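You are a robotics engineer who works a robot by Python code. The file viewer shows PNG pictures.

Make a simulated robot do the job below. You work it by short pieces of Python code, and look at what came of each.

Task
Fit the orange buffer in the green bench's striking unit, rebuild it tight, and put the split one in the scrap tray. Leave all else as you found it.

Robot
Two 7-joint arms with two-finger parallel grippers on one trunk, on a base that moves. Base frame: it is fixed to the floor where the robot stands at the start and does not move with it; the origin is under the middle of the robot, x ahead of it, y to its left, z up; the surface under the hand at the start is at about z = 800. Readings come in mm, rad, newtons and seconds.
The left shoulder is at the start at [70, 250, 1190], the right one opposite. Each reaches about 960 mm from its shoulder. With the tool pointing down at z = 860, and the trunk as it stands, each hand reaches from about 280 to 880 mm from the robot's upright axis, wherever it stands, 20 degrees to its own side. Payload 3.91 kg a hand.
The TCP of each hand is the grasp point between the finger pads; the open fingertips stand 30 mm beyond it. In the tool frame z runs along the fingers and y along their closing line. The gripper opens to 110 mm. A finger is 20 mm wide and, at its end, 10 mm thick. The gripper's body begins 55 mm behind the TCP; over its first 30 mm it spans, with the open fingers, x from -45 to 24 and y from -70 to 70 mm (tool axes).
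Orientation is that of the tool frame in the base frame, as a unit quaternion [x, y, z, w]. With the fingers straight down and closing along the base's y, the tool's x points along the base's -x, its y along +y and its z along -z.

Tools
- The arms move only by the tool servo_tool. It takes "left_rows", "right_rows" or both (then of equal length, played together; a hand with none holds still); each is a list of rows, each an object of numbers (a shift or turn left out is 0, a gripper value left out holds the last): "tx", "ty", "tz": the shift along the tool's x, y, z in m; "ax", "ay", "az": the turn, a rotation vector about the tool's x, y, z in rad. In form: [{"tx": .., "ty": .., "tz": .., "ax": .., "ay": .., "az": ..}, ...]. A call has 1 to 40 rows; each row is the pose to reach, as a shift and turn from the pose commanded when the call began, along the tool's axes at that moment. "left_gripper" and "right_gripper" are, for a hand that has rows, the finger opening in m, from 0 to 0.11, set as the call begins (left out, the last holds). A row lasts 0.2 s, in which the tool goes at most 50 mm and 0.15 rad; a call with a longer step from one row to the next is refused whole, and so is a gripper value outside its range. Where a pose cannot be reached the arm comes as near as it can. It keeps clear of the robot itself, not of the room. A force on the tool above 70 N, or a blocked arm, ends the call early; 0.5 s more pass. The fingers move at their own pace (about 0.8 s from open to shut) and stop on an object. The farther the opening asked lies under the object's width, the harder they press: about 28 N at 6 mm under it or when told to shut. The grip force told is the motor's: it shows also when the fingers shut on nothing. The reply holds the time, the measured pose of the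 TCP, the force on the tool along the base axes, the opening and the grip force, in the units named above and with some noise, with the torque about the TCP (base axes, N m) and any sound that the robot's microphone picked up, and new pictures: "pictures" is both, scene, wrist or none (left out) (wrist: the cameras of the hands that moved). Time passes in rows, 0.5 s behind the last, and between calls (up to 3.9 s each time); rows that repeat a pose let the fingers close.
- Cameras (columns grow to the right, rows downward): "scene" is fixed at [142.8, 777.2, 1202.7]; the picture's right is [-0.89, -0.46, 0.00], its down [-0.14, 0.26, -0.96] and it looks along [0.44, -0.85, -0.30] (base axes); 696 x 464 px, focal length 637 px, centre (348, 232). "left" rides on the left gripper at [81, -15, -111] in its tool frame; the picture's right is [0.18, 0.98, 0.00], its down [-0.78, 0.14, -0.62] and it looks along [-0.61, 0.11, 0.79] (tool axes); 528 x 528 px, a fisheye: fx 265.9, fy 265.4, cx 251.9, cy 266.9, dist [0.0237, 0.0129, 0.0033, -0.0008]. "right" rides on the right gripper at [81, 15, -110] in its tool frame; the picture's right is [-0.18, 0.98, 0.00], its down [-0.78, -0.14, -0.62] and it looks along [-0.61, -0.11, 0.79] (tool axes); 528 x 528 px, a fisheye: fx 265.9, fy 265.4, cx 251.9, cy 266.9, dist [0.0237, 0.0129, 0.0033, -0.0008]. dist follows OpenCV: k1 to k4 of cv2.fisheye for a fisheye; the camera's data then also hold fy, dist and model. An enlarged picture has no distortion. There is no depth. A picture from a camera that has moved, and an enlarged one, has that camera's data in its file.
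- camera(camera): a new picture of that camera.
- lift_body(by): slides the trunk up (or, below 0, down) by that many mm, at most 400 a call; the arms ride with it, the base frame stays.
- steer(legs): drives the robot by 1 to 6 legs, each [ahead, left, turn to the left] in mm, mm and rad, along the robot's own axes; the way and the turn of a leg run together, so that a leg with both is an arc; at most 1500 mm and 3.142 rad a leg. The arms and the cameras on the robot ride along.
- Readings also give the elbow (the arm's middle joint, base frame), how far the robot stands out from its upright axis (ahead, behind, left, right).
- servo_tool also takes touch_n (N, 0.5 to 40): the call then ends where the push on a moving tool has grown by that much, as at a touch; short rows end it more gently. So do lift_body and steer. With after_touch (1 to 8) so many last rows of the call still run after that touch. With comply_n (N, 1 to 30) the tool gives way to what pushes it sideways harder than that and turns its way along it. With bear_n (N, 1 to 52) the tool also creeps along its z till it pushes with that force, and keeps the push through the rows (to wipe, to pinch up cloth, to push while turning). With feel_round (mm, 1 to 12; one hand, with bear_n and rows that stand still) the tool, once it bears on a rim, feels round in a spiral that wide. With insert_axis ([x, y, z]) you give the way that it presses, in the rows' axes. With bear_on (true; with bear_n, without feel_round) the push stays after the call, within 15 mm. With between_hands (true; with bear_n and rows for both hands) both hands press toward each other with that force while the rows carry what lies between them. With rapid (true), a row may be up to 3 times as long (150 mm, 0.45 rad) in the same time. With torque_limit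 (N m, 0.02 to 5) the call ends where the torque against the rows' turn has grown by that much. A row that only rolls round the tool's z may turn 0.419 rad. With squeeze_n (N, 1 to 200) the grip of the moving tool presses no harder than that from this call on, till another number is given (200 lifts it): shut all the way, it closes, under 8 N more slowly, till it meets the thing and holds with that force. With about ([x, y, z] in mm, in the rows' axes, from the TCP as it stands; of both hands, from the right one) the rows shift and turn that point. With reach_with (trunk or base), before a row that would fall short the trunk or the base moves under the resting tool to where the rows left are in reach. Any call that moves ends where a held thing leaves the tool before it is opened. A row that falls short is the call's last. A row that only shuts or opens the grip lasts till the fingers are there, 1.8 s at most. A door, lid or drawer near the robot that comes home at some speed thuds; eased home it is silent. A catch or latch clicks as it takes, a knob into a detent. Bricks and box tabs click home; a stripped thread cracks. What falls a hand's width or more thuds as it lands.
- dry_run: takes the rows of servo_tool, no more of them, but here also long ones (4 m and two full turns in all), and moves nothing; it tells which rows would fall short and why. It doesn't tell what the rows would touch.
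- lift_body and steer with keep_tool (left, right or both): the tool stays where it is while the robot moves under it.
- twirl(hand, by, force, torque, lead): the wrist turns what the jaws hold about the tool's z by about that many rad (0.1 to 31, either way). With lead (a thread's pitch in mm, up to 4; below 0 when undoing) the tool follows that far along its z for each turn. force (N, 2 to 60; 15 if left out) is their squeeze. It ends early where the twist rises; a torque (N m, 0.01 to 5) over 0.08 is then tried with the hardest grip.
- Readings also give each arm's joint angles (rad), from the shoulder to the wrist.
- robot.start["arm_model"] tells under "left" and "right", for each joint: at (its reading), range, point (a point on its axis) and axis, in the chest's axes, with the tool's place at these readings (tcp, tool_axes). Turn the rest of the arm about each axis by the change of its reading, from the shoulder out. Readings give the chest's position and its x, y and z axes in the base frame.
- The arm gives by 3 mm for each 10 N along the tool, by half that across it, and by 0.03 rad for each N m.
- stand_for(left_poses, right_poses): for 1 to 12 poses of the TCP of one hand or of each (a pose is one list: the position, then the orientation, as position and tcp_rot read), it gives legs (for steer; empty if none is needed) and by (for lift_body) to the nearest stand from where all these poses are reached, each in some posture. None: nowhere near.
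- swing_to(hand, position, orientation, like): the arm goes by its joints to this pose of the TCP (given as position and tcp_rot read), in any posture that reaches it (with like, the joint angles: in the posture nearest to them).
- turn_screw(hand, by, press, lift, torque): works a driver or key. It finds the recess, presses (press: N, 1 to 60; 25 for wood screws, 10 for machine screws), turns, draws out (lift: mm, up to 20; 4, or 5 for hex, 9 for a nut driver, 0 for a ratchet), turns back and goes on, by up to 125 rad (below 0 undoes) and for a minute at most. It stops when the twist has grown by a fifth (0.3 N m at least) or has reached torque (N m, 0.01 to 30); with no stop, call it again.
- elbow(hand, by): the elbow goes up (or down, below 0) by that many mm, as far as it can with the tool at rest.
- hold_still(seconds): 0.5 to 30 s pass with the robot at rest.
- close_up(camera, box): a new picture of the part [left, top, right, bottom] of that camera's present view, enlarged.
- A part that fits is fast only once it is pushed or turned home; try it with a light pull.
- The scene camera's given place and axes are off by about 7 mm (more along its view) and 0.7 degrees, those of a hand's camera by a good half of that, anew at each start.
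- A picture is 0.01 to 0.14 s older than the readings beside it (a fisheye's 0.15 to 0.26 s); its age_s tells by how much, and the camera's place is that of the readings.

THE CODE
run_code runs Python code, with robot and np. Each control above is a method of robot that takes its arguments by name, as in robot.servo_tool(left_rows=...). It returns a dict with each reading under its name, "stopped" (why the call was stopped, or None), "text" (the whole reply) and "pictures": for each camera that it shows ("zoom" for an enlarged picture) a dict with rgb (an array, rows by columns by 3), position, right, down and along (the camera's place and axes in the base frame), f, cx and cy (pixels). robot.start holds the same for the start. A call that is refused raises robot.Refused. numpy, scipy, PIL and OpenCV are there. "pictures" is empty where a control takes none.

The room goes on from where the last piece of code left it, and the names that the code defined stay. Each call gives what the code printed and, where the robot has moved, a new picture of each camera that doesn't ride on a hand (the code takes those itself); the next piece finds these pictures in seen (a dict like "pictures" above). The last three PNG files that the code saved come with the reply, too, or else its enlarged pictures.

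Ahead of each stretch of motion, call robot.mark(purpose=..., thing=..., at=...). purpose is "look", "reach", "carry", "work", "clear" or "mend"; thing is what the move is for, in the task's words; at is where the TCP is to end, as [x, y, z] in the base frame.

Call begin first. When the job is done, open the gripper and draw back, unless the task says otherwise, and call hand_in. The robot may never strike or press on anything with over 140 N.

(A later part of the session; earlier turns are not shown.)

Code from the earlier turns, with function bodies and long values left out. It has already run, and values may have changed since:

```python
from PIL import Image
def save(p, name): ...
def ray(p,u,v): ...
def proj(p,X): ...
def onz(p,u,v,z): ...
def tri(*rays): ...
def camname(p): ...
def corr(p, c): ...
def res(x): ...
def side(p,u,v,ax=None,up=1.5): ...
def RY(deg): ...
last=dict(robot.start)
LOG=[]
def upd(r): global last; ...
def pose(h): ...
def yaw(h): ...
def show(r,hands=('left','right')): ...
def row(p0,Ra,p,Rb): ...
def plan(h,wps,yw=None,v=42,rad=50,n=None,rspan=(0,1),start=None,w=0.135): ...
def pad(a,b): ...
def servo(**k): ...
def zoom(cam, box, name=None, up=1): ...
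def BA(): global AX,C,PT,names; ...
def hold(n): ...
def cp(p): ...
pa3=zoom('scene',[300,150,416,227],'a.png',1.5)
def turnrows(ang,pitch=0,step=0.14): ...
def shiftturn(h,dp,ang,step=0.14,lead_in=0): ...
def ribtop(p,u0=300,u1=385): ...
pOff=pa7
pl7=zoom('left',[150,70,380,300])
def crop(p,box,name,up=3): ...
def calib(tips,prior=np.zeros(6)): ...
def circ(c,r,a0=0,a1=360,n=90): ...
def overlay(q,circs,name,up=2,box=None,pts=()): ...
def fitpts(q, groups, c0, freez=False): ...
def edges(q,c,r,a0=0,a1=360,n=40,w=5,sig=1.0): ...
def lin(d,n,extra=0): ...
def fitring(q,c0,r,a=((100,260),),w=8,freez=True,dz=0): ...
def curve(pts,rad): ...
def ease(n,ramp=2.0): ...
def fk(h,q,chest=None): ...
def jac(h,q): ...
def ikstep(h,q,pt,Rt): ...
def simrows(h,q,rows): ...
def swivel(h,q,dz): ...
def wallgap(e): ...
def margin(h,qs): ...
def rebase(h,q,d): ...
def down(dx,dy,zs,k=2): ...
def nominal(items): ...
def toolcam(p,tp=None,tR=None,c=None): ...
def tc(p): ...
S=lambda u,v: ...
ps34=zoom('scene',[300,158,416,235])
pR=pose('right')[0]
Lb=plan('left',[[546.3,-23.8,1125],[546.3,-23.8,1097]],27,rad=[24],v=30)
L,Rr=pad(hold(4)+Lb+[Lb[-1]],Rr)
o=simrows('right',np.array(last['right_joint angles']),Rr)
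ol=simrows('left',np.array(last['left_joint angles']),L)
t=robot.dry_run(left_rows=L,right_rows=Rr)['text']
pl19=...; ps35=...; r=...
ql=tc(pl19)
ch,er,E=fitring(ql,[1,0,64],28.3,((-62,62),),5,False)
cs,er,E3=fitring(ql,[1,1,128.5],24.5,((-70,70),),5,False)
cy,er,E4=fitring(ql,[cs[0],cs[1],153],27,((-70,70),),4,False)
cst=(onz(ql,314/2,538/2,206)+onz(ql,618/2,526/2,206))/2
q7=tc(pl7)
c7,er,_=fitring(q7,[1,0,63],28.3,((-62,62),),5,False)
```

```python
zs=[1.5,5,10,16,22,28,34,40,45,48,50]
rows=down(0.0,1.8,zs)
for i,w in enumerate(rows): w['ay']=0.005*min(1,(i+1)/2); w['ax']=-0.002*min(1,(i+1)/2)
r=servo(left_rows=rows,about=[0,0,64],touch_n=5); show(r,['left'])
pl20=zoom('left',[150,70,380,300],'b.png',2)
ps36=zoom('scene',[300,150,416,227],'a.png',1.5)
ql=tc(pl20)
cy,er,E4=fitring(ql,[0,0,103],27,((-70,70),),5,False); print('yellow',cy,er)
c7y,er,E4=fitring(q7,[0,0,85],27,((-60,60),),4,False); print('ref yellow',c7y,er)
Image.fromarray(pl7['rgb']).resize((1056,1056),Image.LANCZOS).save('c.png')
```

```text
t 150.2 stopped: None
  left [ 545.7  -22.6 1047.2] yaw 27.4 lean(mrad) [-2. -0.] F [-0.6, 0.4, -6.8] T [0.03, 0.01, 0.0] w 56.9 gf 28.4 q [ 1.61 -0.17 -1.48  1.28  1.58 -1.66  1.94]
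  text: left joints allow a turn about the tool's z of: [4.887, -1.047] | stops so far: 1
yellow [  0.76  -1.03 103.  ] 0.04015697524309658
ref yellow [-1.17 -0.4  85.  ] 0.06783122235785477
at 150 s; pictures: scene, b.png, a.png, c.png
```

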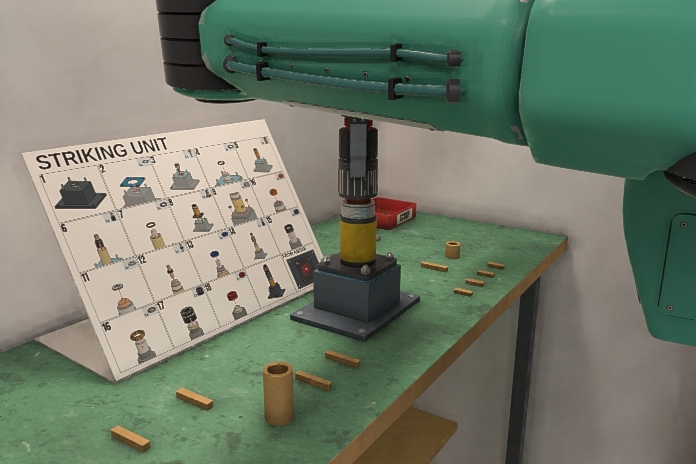

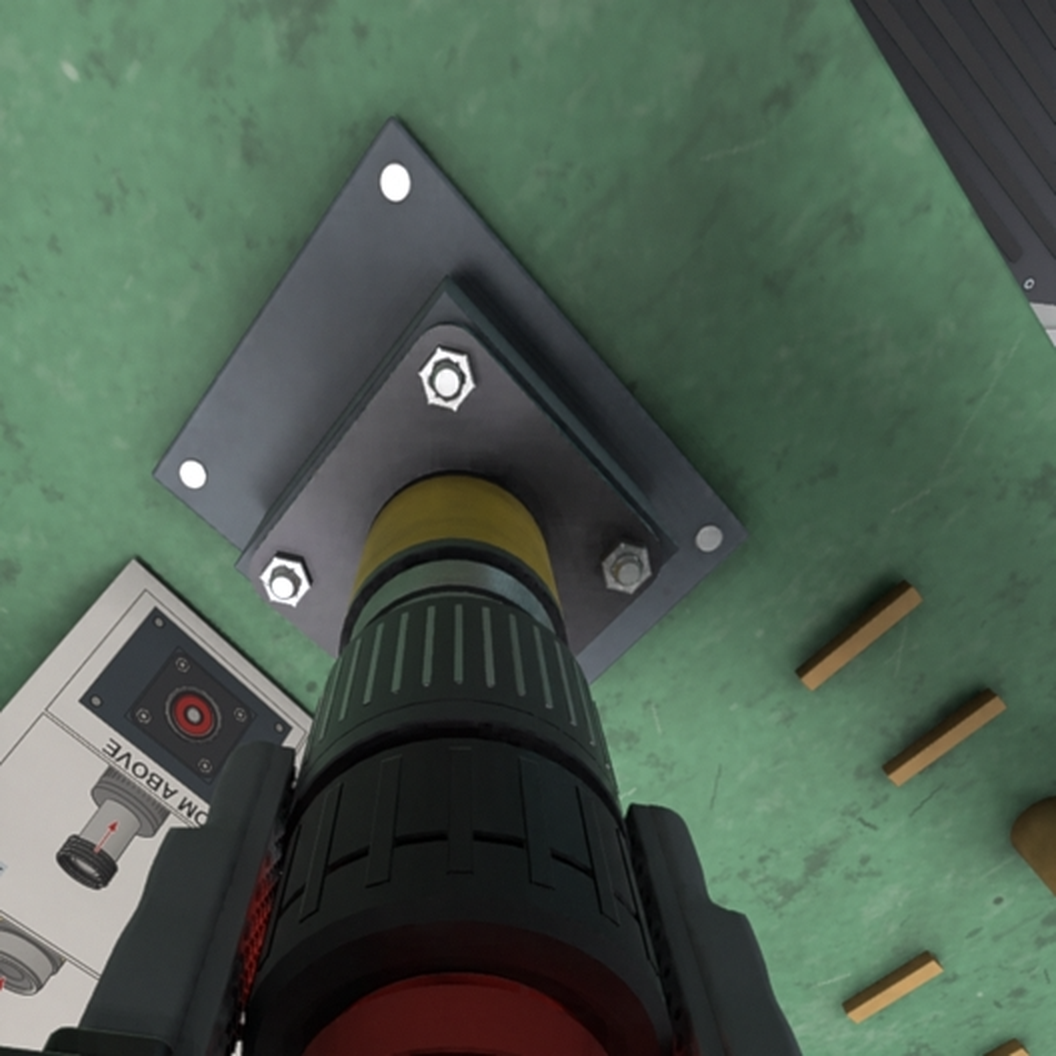

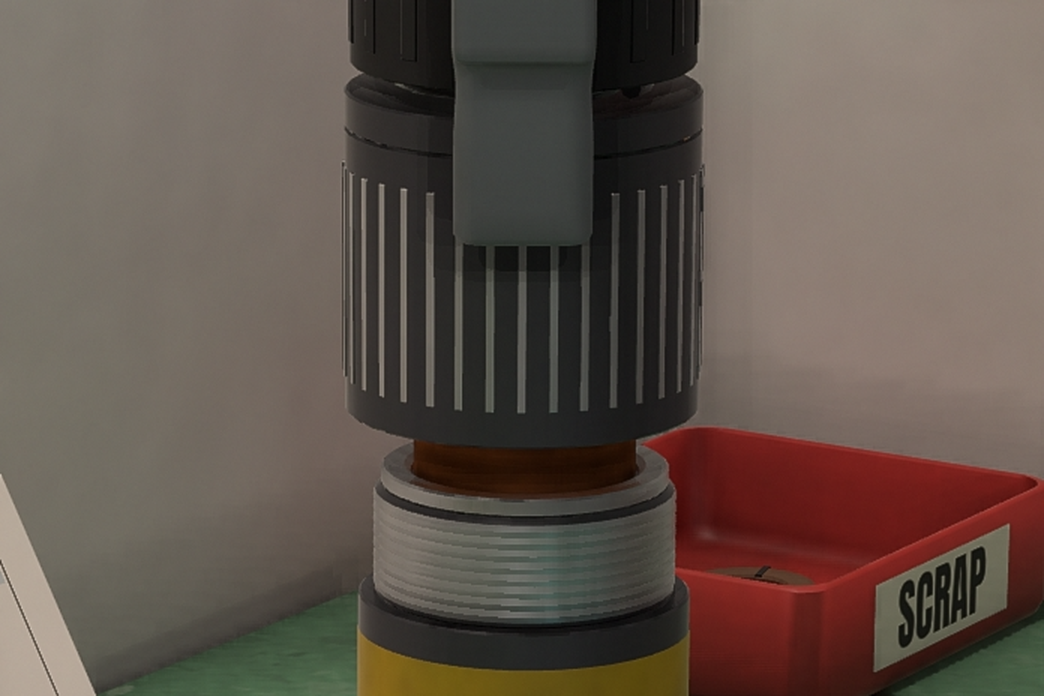

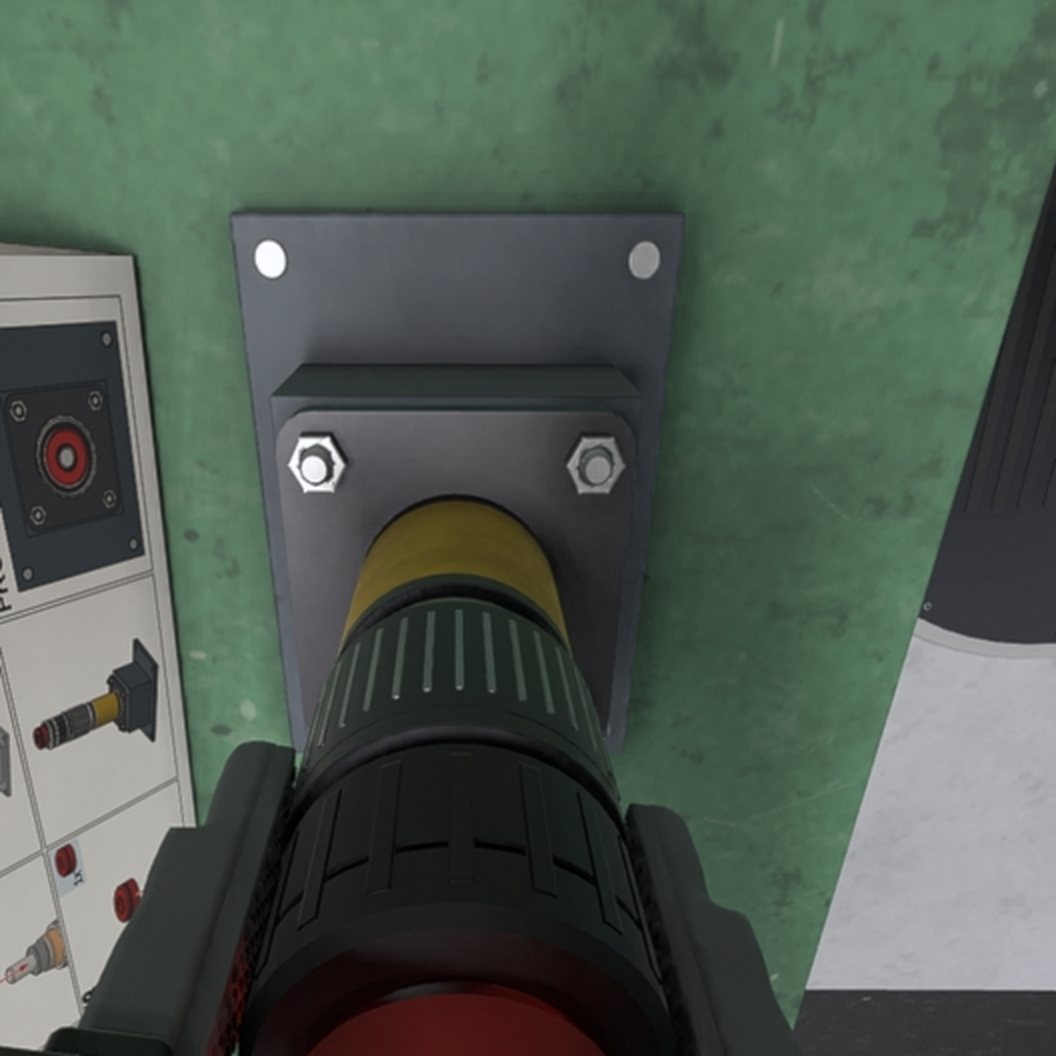

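```python
r=servo(left_rows=down(0.6,-0.6,[1.5,4,6.5,9,11,13,14.5,16,17.5,19,20.5]),touch_n=8); show(r,['left'])
ps37=zoom('scene',[300,150,416,227],'a.png',1.5); print(ribtop(ps37),ribtop(pOff))
pl21=zoom('left',[150,70,380,300],'b.png',2)
```

```text
t 153.0 stopped: stopped in row 11 (left hand): the force on the tool changed by as much as was asked; the commanded pose now lies on the row's line, as far along as the tool got
  left [ 545.4  -23.  1030.6] yaw 27.4 lean(mrad) [-2. -0.] F [0.9, 0.4, -4.8] T [0.0, -0.02, 0.05] w 56.9 gf 28.4 q [ 1.59 -0.17 -1.5   1.29  1.56 -1.64  1.94]
  text: left joints allow a turn about the tool's z of: [4.887, -1.047] | stops so far: 1 | stopped in row 11 (left hand): the force on the tool changed by as much as was asked; the commanded pose now lies on the row's line, as far along as the tool got
(345.0, 511.5) (297.0, 511.5)
at 153 s; pictures: scene, a.png, b.png
```

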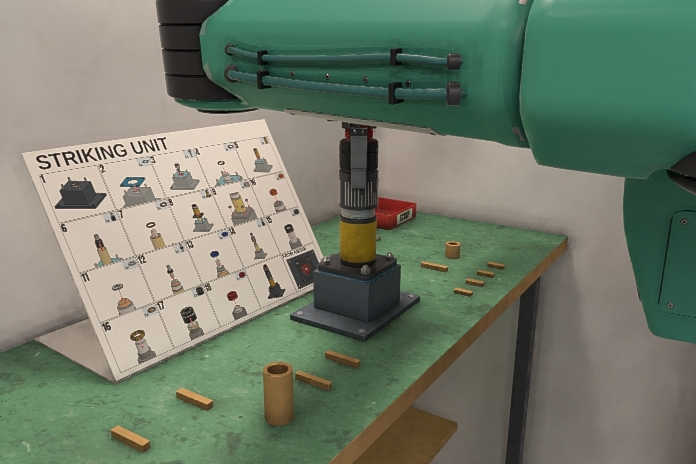

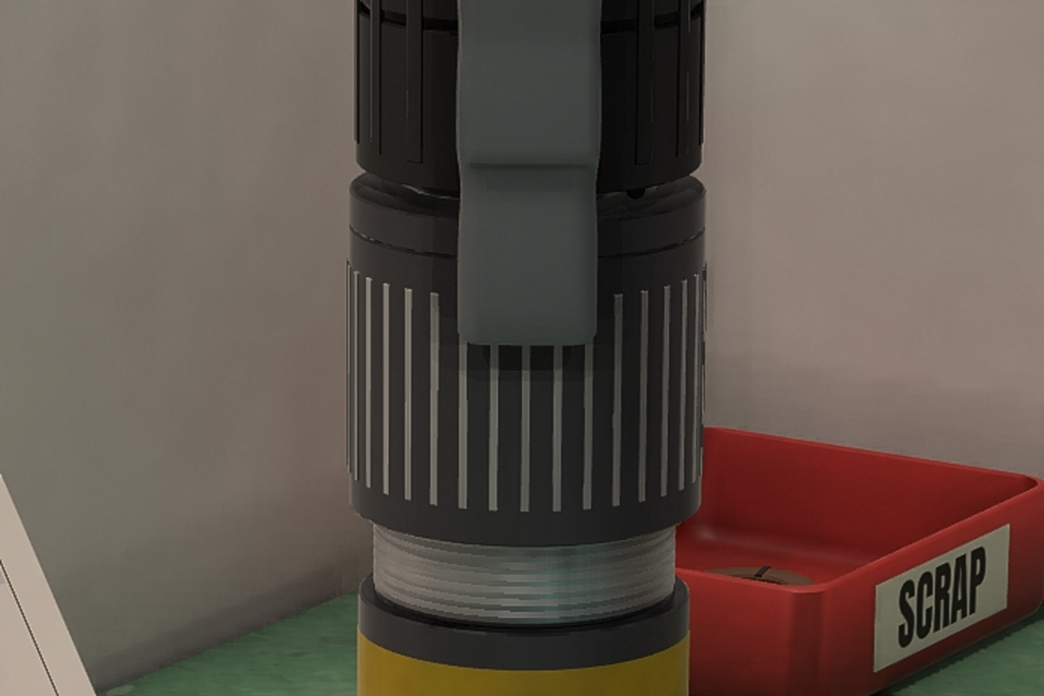

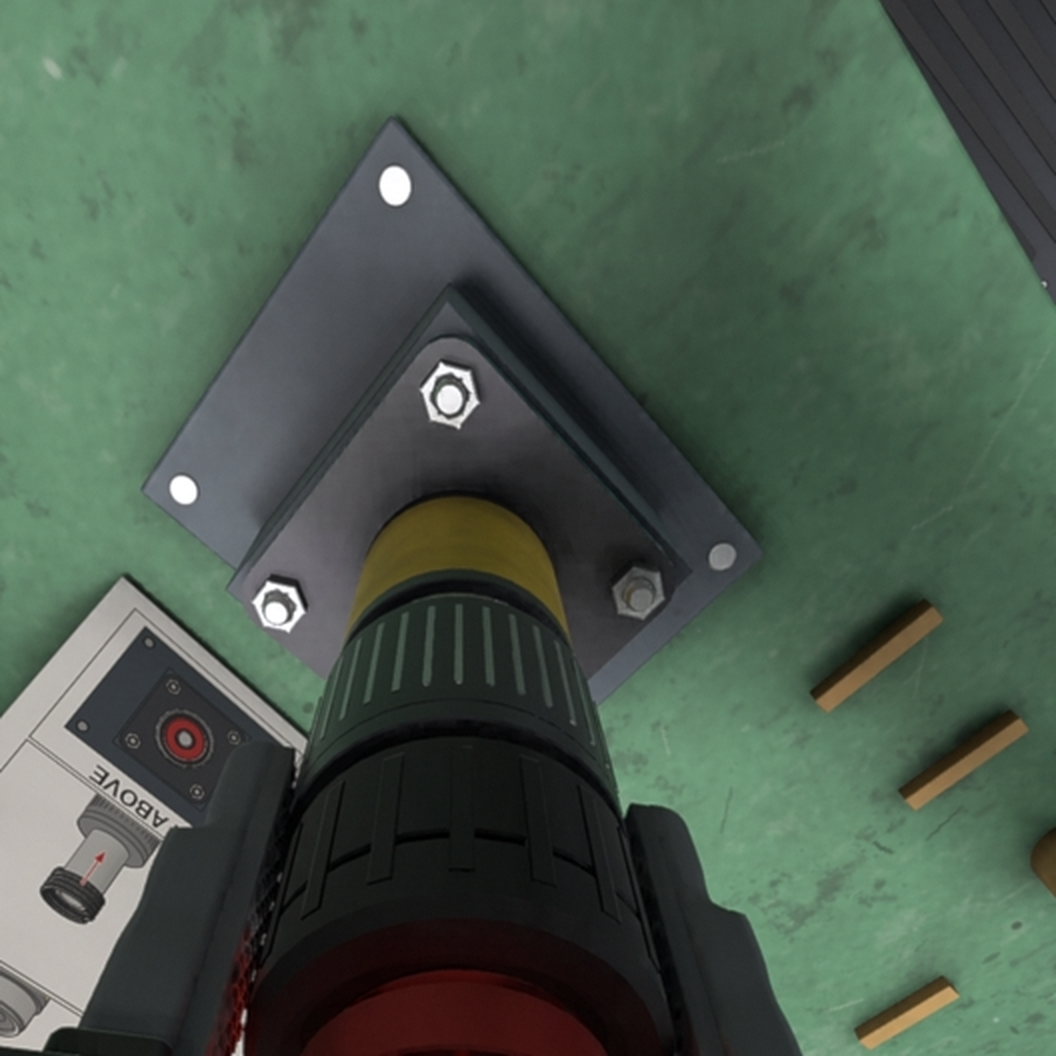

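```python
robot.mark(purpose='work',thing="screw the tool holder on tight",at=[545.6,-23.3,1024.5])
tr=turnrows(4.6,2,0.3)
for w in tr: w['tz']+=0.0025
r=servo(left_rows=[dict(tz=0.0012),dict(tz=0.0025)]+tr,torque_limit=0.3); show(r,['left']); TON=4.6
ps38=zoom('scene',[300,150,416,227],'a.png',1.5); print(ribtop(ps38),last['left_elbow'])
```

```text
t 157.3 stopped: None
  left [ 544.1  -23.1 1029.6] yaw 123.5 lean(mrad) [-1. -2.] F [3.0, -2.3, -3.0] T [0.06, -0.11, 0.03] w 56.9 gf 28.1 q [ 1.59 -0.17 -1.51  1.29  1.57 -1.63 -2.66]
  text: left joints allow a turn about the tool's z of: [0.175, -5.585] | stops so far: 1
(306.0, 520.5) [481.7, 344.1, 1198.9]
at 157 s; pictures: scene, a.png
```

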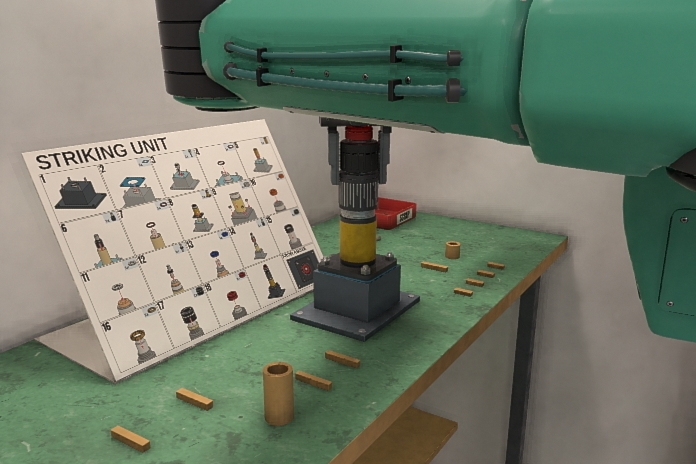

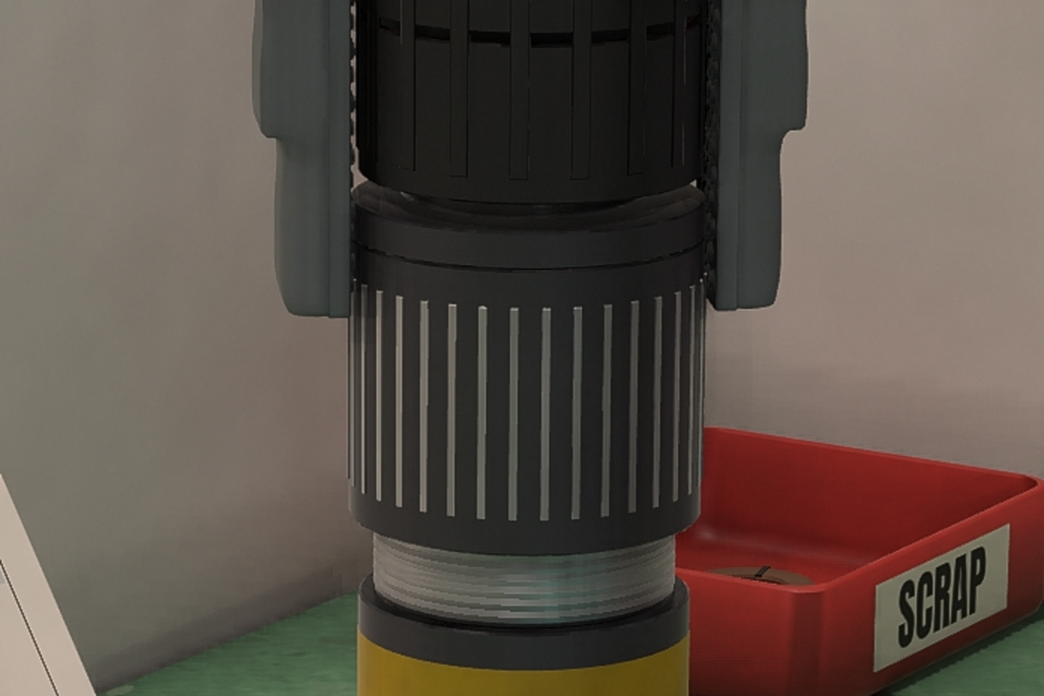

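```python
for k in range(2):
    dp=[0.4,-0.3,-0.5] if k==0 else [0,0,0]
    r=servo(left_rows=shiftturn('left',dp,-5.3,0.41,lead_in=1),left_gripper=0.066)
    if r['stopped']: show(r,['left']); break
    r=servo(left_rows=hold(1),left_gripper=0.0)
    r=servo(left_rows=turnrows(5.3,2,0.38),torque_limit=0.3); show(r,['left']); TON+=5.3
    ps39=zoom('scene',[300,150,416,227],'a.png',1.5); print(ribtop(ps39),last['left_elbow'])
    if r['stopped']: break
```

```text
t 166.9 stopped: None
  left [ 545.6  -24.9 1025. ] yaw 123.6 lean(mrad) [-3. -1.] F [1.8, -1.9, 1.3] T [0.04, -0.08, 0.06] w 56.7 gf 28.1 q [ 1.58 -0.17 -1.51  1.29  1.55 -1.63 -2.67]
  text: left joints allow a turn about the tool's z of: [0.175, -5.585] | stops so far: 1
(316.5, 531.0) [480.9, 345.0, 1201.0]
t 175.8 stopped: None
  left [ 544.4  -23.8 1024.5] yaw 123.7 lean(mrad) [-3. -1.] F [1.6, 2.7, 1.2] T [-0.01, -0.03, 0.05] w 56.2 gf 27.8 q [ 1.57 -0.18 -1.5   1.28  1.54 -1.63 -2.67]
  text: left joints allow a turn about the tool's z of: [0.175, -5.585] | stops so far: 1
(327.0, 540.0) [481.1, 342.9, 1189.0]
at 176 s; pictures: scene, a.png
```

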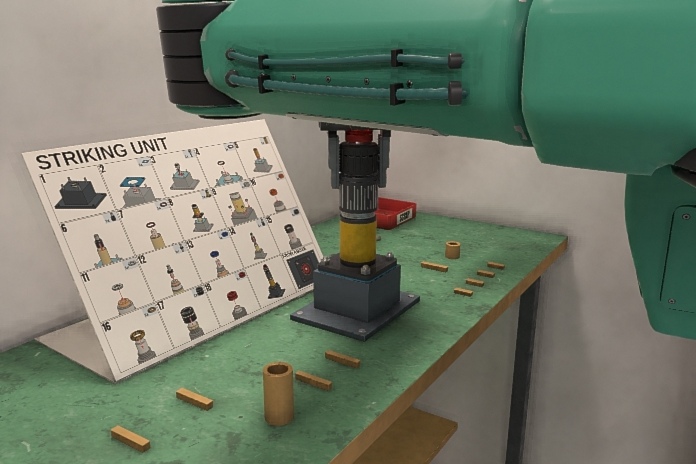

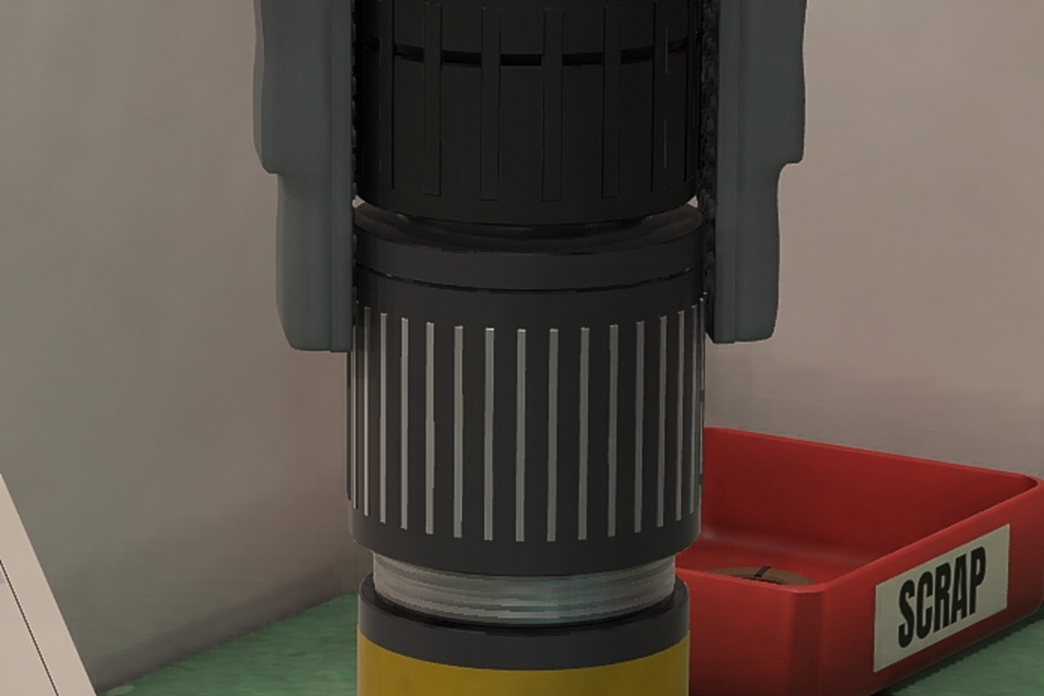

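```python
r=servo(left_rows=shiftturn('left',[0.2,0.1,0.2],-4.8,0.41,lead_in=1),left_gripper=0.066)
r=servo(left_rows=hold(1),left_gripper=0.0); show(r,['left']); q70=last['left_joint angles'][6]
ang=list(np.cumsum([0.1,0.25,0.35,0.35,0.35,0.35,0.35,0.3,0.25,0.18,0.12]+[0.08]*20))
r=servo(left_rows=[dict(az=float(a),tz=float(a/2/np.pi*0.002)) for a in ang],torque_limit=0.4); show(r,['left'])
print('turned',q70-last['left_joint angles'][6])
ps40=zoom('scene',[300,150,416,227],'a.png',1.5); print(ribtop(ps40),ribtop(pa3))
```

```text
t 181.1 stopped: None
  left [ 546.7  -23.1 1023.4] yaw 38.8 lean(mrad) [2. 7.] F [0.9, 3.3, -0.3] T [0.02, 0.02, -0.04] w 56.2 gf 28.0 q [ 1.56 -0.18 -1.49  1.28  1.53 -1.65  2.13]
  text: left joints allow a turn about the tool's z of: [5.061, -0.873] | stops so far: 1
t 186.9 stopped: stopped in row 21 (left hand): the torque grew by the amount asked; the commanded pose is now the measured one
  left [ 543.9  -23.9 1023.6] yaw -173.0 lean(mrad) [-4. -0.] F [0.3, -1.9, 0.2] T [-0.11, 0.04, -0.13] w 55.7 gf 28.4 q [ 1.57 -0.17 -1.51  1.29  1.55 -1.63 -1.56]
  text: left joints allow a turn about the tool's z of: [1.396, -4.538] | stops so far: 1 | stopped in row 21 (left hand): the torque grew by the amount asked; the commanded pose is now the measured one
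turned 3.6899999999999995
(394.5, 547.5) (334.5, 547.5)
at 187 s; pictures: scene, a.png
```

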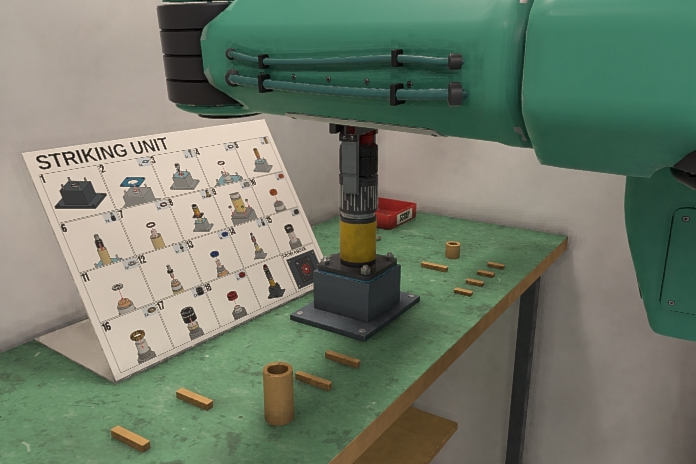

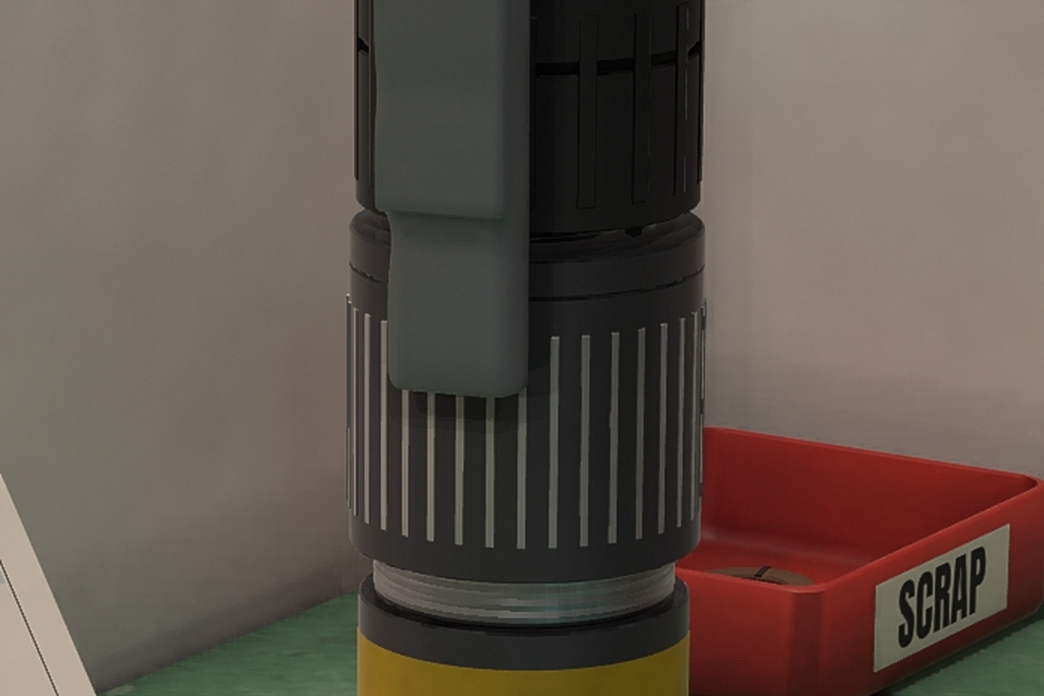

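```python
r=servo(left_rows=[dict(az=a) for a in (0.012,0.024,0.036,0.036,0.036)]); show(r,['left'])
ps41=zoom('scene',[300,150,416,227],'a.png',1.5)
def ribs(p,v0=300,v1=345):
    g=p['rgb'].astype(float).mean(2)[v0:v1].mean(0); out=[]
    for i in range(290,410):
        if g[i]==g[i-6:i+7].max() and g[i]-np.median(g[i-10:i+11])>15:
            w=np.clip(g[i-5:i+6]-np.median(g[i-10:i+11]),0,None); out.append(round(float((w*np.arange(i-5,i+6)).sum()/w.sum()),1))
    return out
print(ribs(ps40),ribs(ps41))
```

```text
t 187.9 stopped: None
  left [ 543.9  -23.9 1023.6] yaw -173.1 lean(mrad) [-4. -0.] F [0.9, -1.0, 1.8] T [-0.02, 0.03, 0.81] w 55.7 gf 27.5 q [ 1.57 -0.17 -1.51  1.29  1.55 -1.63 -1.56]
  text: left joints allow a turn about the tool's z of: [1.396, -4.538] | stops so far: 1
[305.7, 326.2, 347.2, 368.5, 388.9, 408.4] [305.6, 326.2, 347.2, 368.4, 388.9, 408.4]
at 188 s; pictures: scene, a.png
```

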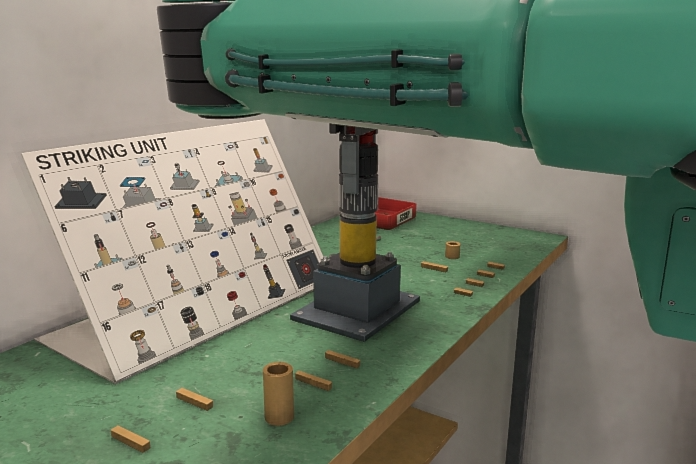

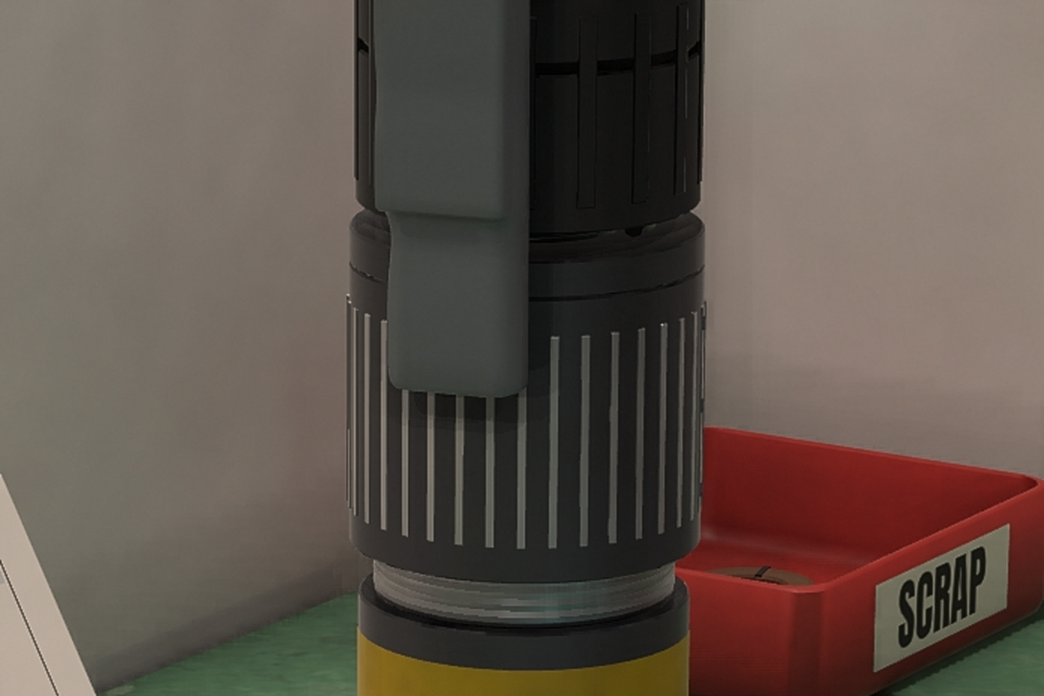

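```python
r=servo(left_rows=[dict(az=a) for a in (0.006,0.012,0.012)]); show(r,['left'])
ps42=zoom('scene',[300,150,416,227]); print(ribs(ps42),ribtop(ps42))
if last['left_ft_torque'][2]>0.8:
    robot.mark(purpose='clear',thing="striking unit",at=[500,150,1190])
    r=servo(left_rows=hold(1),left_gripper=0.09); show(r,['left'])
    p=pose('left')[0]
    L=plan('left',[[p[0],p[1],1175],[500,170,1190]],-110,rad=[50],v=40,rspan=(0.2,1))
    ol=simrows('left',np.array(last['left_joint angles']),L); print(len(L),ol[-1][1],ol[-1][2],margin('left',[x[1] for x in ol]))
    L=plan('left',[[p[0],p[1],1175],[500,170,1190]],None,rad=[50],v=40)
    t=robot.dry_run(left_rows=L)['text']; print(t)
    if 'every row' in t:
        r=servo(left_rows=L); show(r)
        f1=zoom('scene',[300,115,416,192],'a.png',1.5); f2=zoom('scene',[300,170,416,247],'b.png',1.5)
```

```text
t 188.6 stopped: None
  left [ 543.6  -24.  1023.6] yaw -174.0 lean(mrad) [-2. -2.] F [1.9, -0.5, 0.2] T [-0.05, -0.01, 0.81] w 55.8 gf 28.5 q [ 1.57 -0.17 -1.5   1.29  1.55 -1.63 -1.58]
  text: left joints allow a turn about the tool's z of: [1.396, -4.538] | stops so far: 1
[305.6, 326.1, 347.2, 368.4, 388.9, 408.3] (394.5, 547.5)
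t 189.5 stopped: None
  left [ 545.1  -24.7 1023.3] yaw -175.5 lean(mrad) [-6.  2.] F [-0.3, -0.8, -0.1] T [0.0, 0.0, 0.01] w 90.2 gf 0.1 q [ 1.57 -0.18 -1.51  1.29  1.55 -1.63 -1.6 ]
  text: left joints allow a turn about the tool's z of: [1.396, -4.538] | stops so far: 1
13 [ 1.78  0.29 -1.31  1.78  1.84 -1.83 -0.36] [ 469.17  525.77 1279.12] [1.19 0.21 1.07 0.73 1.02 0.17 1.39]
every row is in reach
t 191.9 stopped: None
  left [ 499.2  169.8 1188.4] yaw -175.5 lean(mrad) [-4. -0.] F [-1.0, -0.7, 0.3] T [-0.02, -0.04, 0.02] w 90.2 gf 0.1 q [ 1.84  0.3  -1.38  1.78  1.89 -1.77 -1.53]
  right [ 478.3 -229.2 1110.7] yaw -39.9 lean(mrad) [-1. -2.] F [0.2, -0.1, -1.0] T [0.0, 0.01, 0.01] w 56.2 gf 0.0 q [ 1.61  1.35 -1.3   2.06 -1.42  1.83 -1.71]
  text: left joints allow a turn about the tool's z of: [1.396, -5.236] | stops so far: 1
at 192 s; pictures: scene, a.png, b.png
```

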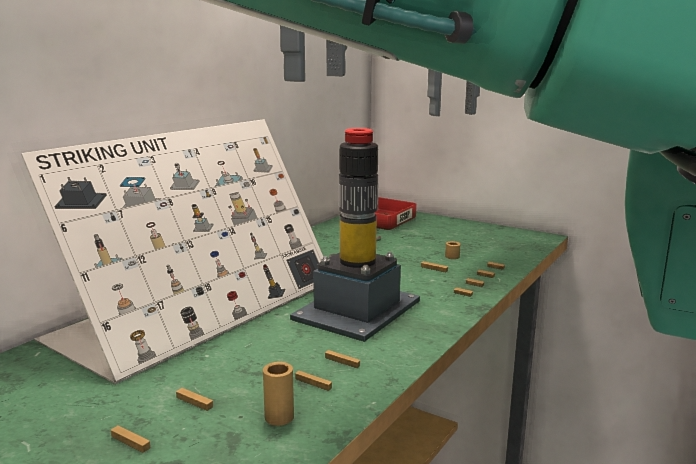

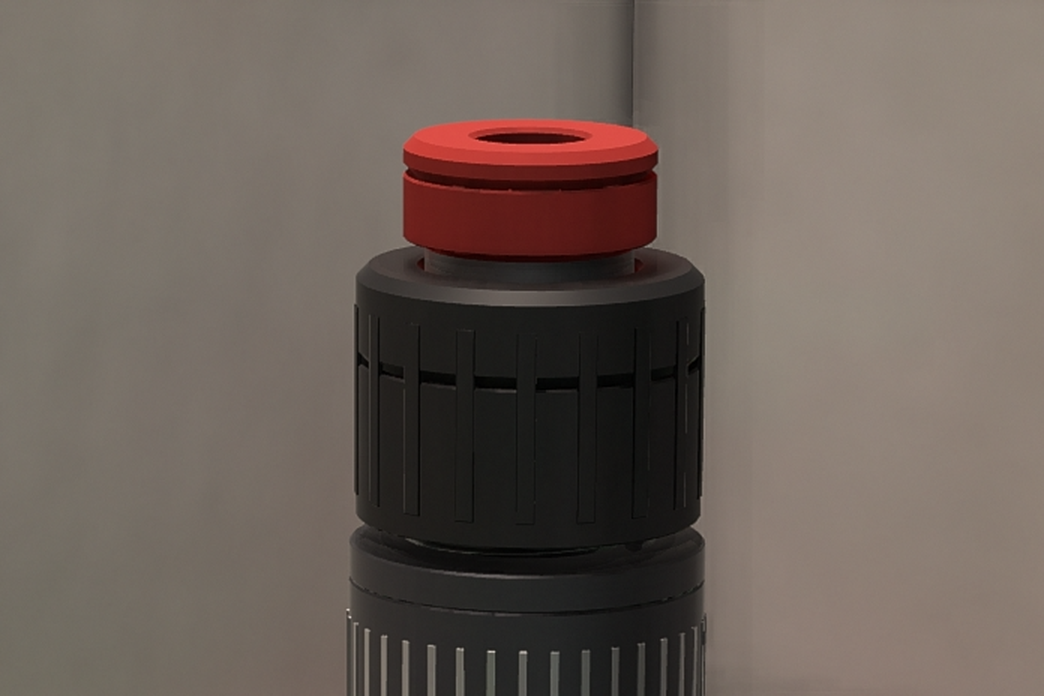

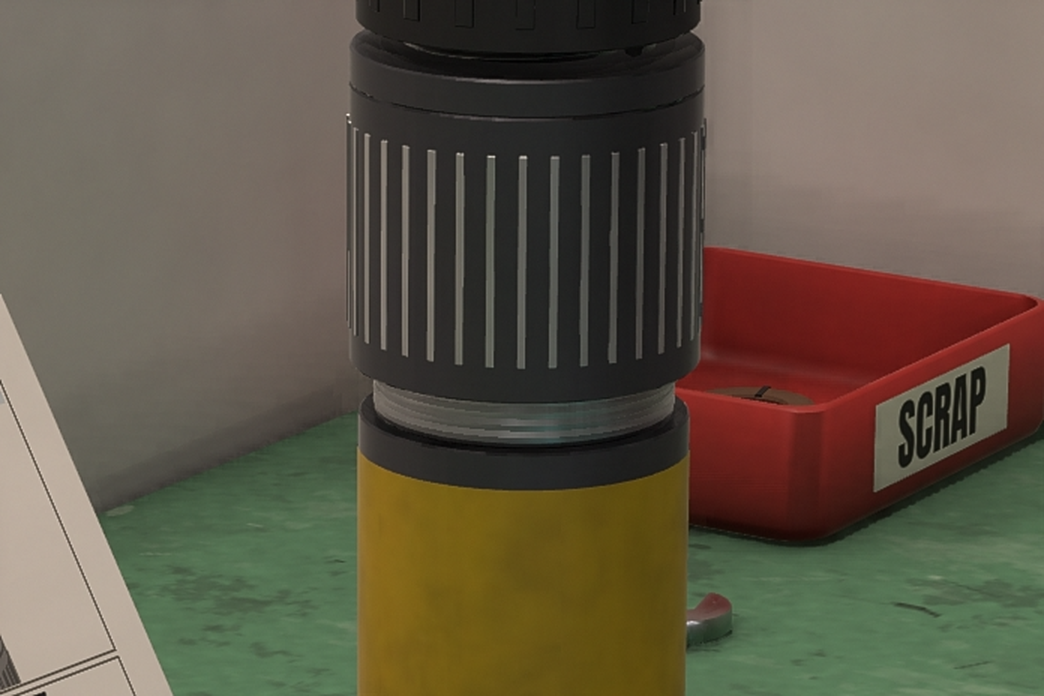

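```python
kn=('clock','left_','right_','trunk','robot x','stands','chest','left joints','right joints','stops so far','stopped in row')
print({l for t in LOG for l in t.split('\n') if l.strip() and not l.startswith(kn)})
a=robot.start['pictures']['scene']['rgb']; b=robot.camera(camera='scene')['pictures']['scene']['rgb']
Image.fromarray(np.vstack([a[110:],b[110:]])).save('a.png')
pf=robot.camera(camera='right')['pictures']['right']; Image.fromarray(pf['rgb']).resize((900,900),Image.LANCZOS).save('b.png')
```

```text
{'the right forearm leant on something, up to 24 N'}
at 192 s; pictures: a.png, b.png
```

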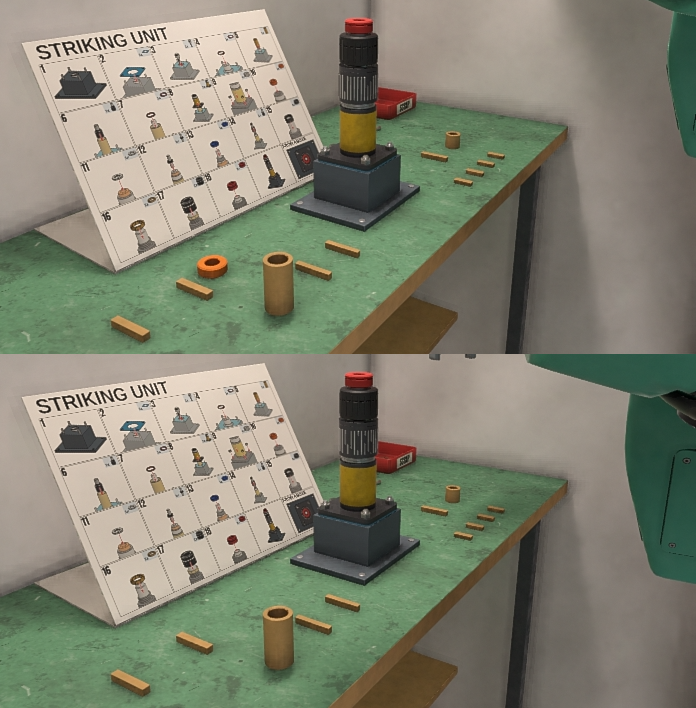

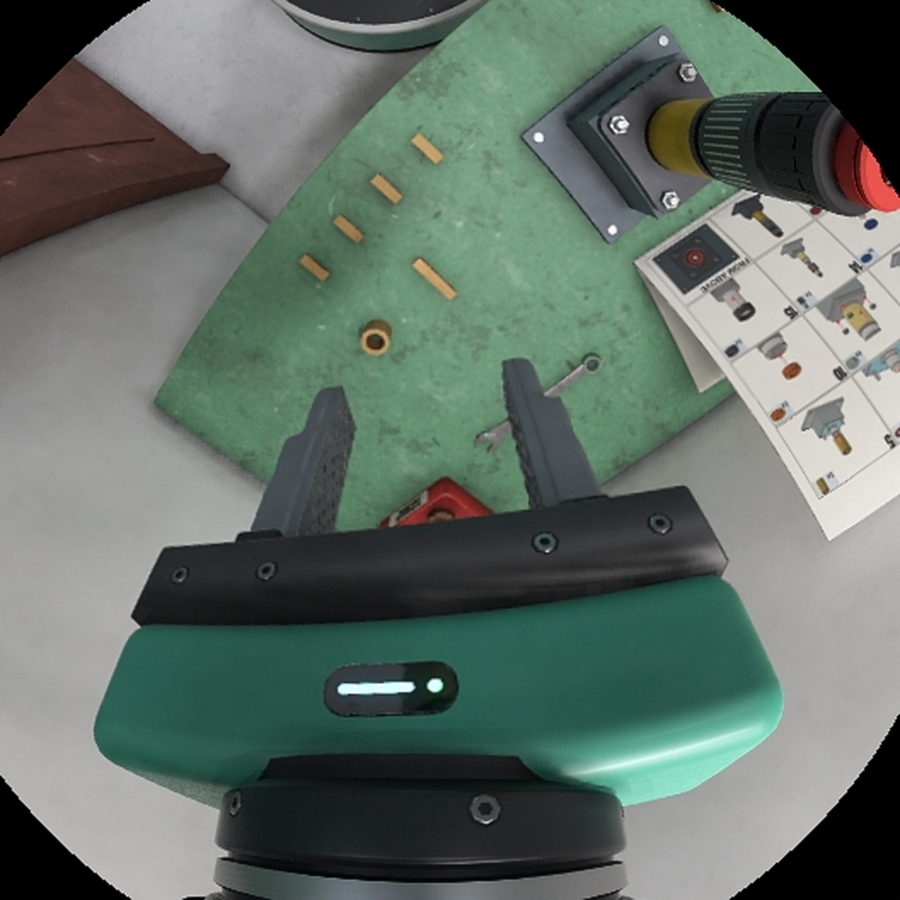

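Request:
hand_in()

```text
Handed in.
```

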